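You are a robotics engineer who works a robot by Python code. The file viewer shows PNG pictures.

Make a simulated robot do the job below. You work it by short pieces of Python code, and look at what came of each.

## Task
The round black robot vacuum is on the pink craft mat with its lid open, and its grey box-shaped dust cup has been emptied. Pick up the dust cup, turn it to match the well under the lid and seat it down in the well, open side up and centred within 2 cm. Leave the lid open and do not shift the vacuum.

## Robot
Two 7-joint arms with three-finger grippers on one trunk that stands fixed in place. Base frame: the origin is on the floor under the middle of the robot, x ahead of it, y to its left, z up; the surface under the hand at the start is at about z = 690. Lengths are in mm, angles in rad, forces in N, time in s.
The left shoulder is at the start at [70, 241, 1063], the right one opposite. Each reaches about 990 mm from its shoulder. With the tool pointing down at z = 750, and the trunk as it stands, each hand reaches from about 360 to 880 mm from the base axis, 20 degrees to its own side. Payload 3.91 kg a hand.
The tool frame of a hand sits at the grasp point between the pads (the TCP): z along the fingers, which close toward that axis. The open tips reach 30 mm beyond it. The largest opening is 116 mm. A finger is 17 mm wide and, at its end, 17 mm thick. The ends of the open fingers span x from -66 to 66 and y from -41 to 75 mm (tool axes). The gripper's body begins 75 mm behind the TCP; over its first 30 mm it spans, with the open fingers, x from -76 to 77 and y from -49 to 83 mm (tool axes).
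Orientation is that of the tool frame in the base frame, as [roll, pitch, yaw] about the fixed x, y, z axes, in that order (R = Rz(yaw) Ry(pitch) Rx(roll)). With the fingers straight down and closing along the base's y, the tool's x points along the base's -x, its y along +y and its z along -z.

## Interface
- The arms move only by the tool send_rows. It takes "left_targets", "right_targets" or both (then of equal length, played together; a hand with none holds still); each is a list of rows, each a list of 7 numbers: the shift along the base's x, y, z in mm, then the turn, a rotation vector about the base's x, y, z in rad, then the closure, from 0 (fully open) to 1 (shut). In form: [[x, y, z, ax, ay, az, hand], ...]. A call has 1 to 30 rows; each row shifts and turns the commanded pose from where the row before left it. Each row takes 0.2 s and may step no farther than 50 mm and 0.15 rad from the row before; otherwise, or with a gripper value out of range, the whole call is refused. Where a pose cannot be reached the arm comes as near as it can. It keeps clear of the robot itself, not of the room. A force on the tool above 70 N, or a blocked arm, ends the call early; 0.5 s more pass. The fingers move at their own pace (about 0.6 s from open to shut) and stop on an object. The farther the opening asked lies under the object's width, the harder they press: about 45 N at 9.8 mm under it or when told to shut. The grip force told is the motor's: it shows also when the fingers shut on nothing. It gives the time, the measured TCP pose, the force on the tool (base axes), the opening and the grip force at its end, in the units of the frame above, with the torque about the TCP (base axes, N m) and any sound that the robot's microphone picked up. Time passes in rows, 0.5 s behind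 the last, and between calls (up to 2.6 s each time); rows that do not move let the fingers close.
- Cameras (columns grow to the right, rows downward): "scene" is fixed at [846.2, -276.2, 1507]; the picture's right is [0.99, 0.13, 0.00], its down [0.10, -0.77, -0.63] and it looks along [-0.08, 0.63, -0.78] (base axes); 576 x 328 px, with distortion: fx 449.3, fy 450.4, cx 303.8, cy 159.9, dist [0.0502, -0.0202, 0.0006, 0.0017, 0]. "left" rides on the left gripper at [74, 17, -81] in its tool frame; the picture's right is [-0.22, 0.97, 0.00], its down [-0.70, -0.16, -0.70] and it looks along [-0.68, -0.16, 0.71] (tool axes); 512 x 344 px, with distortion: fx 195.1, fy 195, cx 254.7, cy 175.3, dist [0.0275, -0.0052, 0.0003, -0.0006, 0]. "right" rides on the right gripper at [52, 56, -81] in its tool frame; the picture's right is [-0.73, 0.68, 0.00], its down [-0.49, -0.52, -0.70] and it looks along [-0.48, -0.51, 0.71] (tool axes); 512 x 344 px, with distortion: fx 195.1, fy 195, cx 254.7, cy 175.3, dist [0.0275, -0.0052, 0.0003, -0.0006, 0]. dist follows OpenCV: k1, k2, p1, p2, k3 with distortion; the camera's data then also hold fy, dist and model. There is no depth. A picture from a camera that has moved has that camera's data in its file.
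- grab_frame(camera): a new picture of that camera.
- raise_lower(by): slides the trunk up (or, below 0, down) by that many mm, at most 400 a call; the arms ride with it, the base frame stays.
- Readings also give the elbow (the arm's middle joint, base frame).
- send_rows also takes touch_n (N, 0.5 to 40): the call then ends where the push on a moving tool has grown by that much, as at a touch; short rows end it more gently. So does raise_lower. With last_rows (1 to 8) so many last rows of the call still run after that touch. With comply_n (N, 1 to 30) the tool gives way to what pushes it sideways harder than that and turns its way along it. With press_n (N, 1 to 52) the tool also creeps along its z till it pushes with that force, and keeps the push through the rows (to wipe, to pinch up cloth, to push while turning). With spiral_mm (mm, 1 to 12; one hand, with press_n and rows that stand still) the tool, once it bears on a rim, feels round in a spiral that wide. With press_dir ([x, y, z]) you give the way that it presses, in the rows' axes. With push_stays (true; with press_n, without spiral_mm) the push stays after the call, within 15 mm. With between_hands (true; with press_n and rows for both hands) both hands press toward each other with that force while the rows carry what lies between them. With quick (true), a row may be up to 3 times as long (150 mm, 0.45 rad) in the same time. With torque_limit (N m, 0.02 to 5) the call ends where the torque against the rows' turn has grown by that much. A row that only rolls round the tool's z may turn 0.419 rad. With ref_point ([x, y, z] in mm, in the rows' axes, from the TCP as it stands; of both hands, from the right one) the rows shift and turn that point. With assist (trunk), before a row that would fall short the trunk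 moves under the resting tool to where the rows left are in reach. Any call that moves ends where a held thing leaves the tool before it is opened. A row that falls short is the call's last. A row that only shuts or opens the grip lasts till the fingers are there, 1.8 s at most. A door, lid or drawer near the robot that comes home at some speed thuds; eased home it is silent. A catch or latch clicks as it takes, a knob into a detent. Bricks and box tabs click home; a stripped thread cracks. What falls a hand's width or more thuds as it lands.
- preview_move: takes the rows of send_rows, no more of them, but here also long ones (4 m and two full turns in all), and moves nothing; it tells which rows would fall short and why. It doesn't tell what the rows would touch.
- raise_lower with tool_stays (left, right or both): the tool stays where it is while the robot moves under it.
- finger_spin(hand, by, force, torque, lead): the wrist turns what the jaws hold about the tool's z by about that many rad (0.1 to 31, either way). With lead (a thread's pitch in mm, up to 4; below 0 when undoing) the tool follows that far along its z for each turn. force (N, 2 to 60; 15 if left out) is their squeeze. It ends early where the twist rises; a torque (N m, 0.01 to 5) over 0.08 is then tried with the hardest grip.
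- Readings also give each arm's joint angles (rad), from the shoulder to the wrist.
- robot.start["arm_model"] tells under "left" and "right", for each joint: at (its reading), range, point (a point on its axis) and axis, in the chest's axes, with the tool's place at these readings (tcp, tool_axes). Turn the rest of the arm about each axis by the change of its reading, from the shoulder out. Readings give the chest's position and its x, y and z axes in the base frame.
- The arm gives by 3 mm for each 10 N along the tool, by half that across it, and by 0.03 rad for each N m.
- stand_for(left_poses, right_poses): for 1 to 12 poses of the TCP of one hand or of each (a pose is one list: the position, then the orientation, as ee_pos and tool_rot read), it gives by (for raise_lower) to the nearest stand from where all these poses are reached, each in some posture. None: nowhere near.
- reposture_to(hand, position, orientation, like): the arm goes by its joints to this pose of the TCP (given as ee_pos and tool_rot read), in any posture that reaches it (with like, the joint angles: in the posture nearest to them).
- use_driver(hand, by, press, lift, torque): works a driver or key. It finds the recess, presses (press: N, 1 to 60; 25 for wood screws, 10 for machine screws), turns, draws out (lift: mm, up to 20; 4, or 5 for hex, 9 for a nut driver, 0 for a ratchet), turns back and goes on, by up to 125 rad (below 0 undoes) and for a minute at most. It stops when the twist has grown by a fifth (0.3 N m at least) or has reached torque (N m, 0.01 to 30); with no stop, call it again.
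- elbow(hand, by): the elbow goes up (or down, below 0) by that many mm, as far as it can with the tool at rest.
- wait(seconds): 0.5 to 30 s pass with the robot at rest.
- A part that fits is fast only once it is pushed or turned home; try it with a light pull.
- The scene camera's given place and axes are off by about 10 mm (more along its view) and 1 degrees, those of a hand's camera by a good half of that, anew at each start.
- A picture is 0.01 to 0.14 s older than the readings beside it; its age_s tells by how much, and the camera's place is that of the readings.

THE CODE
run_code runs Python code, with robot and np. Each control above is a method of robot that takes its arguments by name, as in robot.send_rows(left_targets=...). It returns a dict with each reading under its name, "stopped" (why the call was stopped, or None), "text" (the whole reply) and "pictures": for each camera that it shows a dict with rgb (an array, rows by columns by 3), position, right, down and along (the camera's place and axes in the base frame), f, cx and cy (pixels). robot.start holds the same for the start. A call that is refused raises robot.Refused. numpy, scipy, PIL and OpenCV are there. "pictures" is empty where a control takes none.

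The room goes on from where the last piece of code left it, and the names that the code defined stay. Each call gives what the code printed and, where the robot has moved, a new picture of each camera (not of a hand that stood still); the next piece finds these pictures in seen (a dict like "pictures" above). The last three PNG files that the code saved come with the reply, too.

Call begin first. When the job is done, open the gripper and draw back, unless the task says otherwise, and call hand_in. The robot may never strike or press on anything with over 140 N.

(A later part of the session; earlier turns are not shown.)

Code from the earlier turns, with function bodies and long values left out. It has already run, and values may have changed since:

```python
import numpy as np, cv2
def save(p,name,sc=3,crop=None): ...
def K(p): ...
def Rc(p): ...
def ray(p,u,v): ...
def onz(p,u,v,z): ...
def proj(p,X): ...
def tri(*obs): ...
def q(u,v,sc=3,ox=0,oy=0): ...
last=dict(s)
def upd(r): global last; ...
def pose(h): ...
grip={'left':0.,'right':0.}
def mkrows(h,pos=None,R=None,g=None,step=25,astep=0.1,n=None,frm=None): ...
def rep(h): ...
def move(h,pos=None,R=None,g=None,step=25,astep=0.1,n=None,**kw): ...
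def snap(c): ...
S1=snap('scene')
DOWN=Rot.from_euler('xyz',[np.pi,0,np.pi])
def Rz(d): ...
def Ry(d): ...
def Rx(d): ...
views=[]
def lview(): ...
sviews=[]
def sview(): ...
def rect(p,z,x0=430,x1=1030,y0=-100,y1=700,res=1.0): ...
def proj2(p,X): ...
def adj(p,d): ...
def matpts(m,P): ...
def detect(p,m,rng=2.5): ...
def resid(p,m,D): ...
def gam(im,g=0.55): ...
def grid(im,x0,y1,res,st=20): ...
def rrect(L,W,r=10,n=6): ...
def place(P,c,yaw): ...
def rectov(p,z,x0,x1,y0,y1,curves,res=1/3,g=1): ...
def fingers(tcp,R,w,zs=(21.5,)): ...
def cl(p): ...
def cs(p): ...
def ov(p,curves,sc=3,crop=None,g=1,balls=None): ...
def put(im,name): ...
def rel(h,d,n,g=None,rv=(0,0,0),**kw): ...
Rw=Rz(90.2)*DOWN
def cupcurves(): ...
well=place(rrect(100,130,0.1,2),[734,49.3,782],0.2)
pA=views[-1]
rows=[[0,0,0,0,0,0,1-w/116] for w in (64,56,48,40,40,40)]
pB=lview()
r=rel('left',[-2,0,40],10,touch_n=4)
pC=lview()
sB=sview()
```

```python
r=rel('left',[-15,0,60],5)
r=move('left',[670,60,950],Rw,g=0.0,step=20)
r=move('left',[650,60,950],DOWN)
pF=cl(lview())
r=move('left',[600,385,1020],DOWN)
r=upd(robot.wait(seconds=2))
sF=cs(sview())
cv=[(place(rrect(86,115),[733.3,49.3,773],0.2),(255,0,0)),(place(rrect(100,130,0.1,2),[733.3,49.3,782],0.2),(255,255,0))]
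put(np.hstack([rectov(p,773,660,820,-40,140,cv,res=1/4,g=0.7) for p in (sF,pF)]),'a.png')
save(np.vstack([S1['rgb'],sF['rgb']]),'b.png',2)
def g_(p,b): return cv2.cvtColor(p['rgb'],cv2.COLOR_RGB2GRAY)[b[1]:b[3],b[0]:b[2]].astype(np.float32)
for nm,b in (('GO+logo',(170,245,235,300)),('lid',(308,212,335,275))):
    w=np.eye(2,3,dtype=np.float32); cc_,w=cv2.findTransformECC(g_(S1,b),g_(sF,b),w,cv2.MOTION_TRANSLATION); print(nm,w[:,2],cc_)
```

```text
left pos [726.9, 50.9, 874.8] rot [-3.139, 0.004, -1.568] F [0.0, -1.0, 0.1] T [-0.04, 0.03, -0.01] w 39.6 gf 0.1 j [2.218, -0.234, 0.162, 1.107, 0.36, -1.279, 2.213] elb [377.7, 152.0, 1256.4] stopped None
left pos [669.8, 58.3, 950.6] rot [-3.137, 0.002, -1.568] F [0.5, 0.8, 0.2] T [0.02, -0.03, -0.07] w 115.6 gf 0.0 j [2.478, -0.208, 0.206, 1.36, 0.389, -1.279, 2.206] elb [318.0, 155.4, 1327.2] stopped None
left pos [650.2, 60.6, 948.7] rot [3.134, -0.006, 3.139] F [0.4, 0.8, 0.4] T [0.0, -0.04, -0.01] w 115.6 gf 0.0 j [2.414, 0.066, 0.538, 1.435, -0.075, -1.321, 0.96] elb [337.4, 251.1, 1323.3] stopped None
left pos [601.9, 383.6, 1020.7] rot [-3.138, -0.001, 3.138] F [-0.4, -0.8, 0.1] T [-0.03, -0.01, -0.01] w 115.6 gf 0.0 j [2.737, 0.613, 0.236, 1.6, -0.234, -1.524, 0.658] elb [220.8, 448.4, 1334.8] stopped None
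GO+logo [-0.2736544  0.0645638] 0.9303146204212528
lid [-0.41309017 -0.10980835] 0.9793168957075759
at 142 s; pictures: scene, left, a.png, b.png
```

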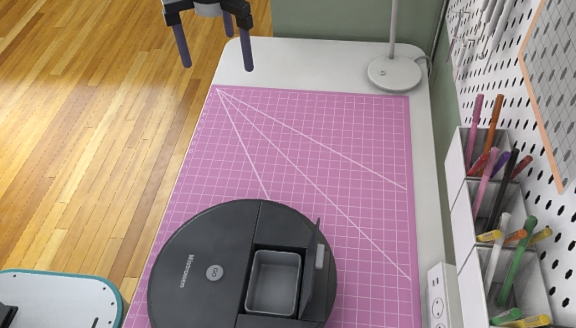

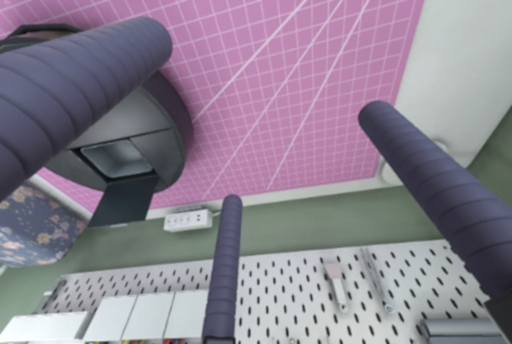

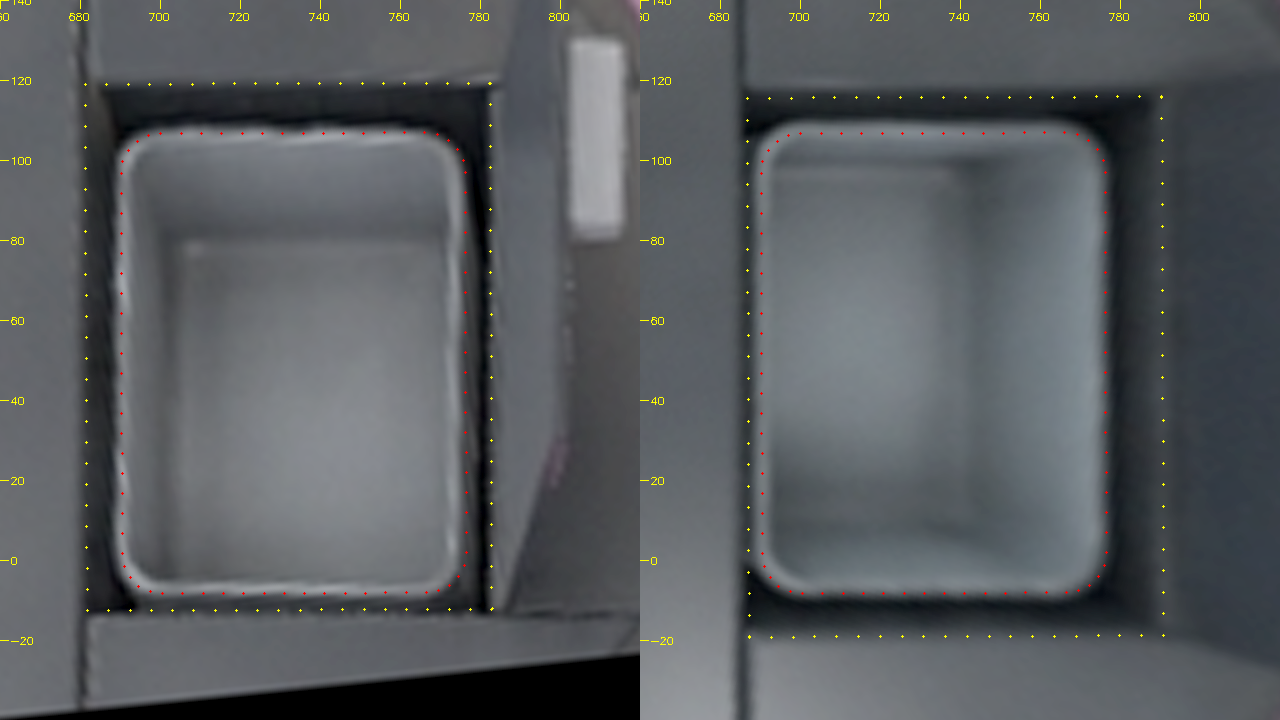

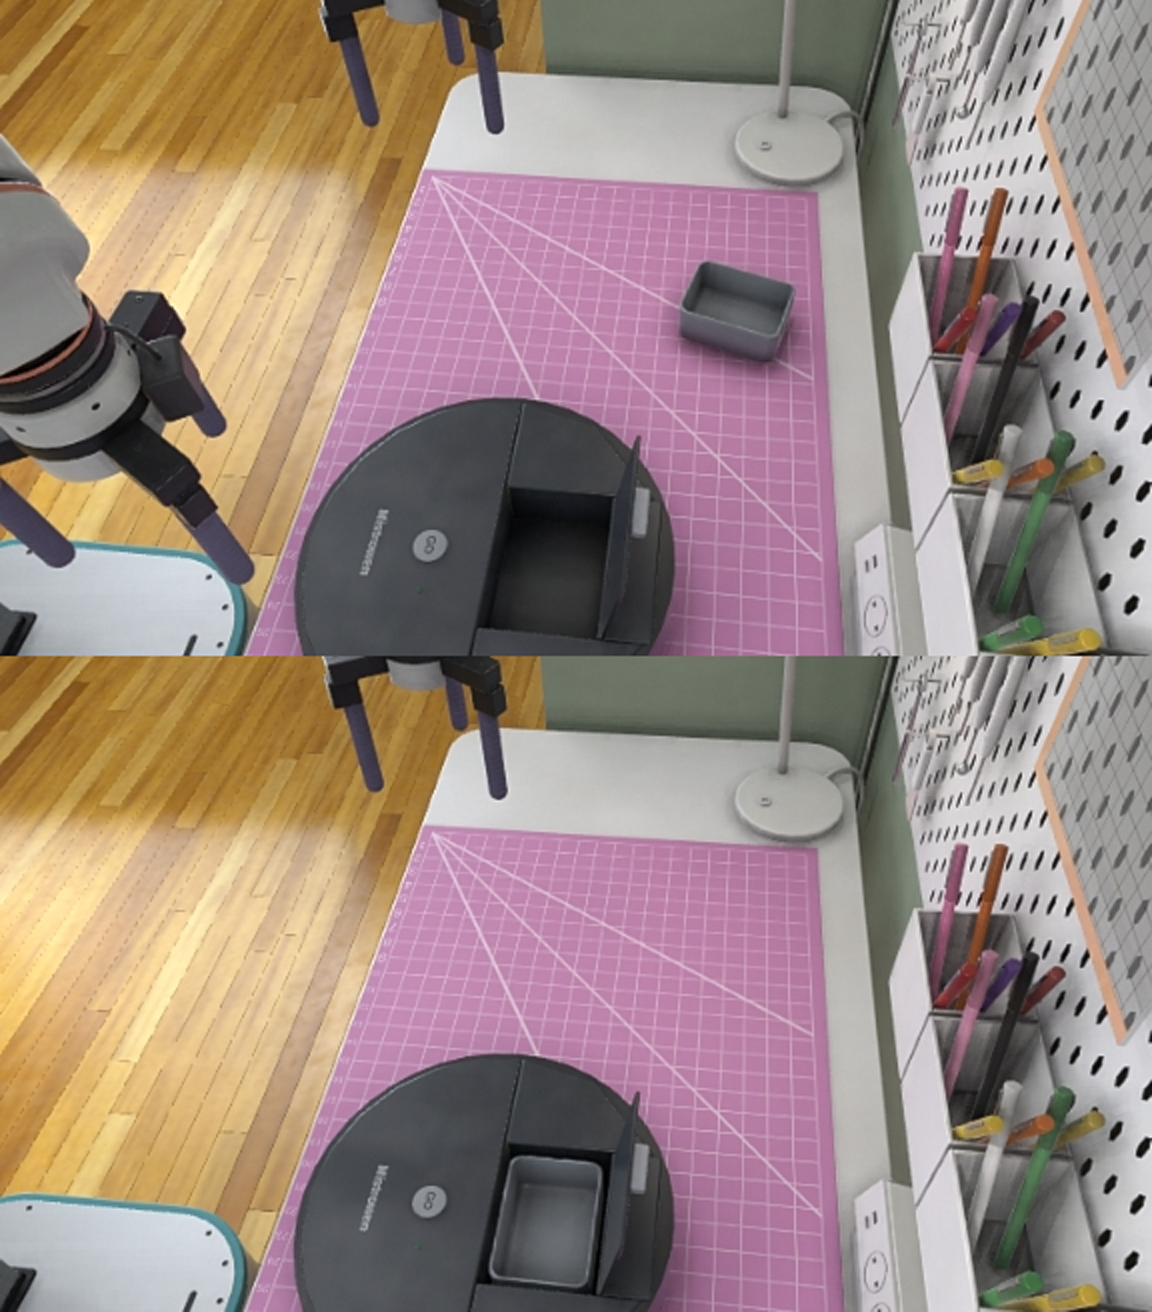

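Request:
hand_in()

```text
Handed in.
```

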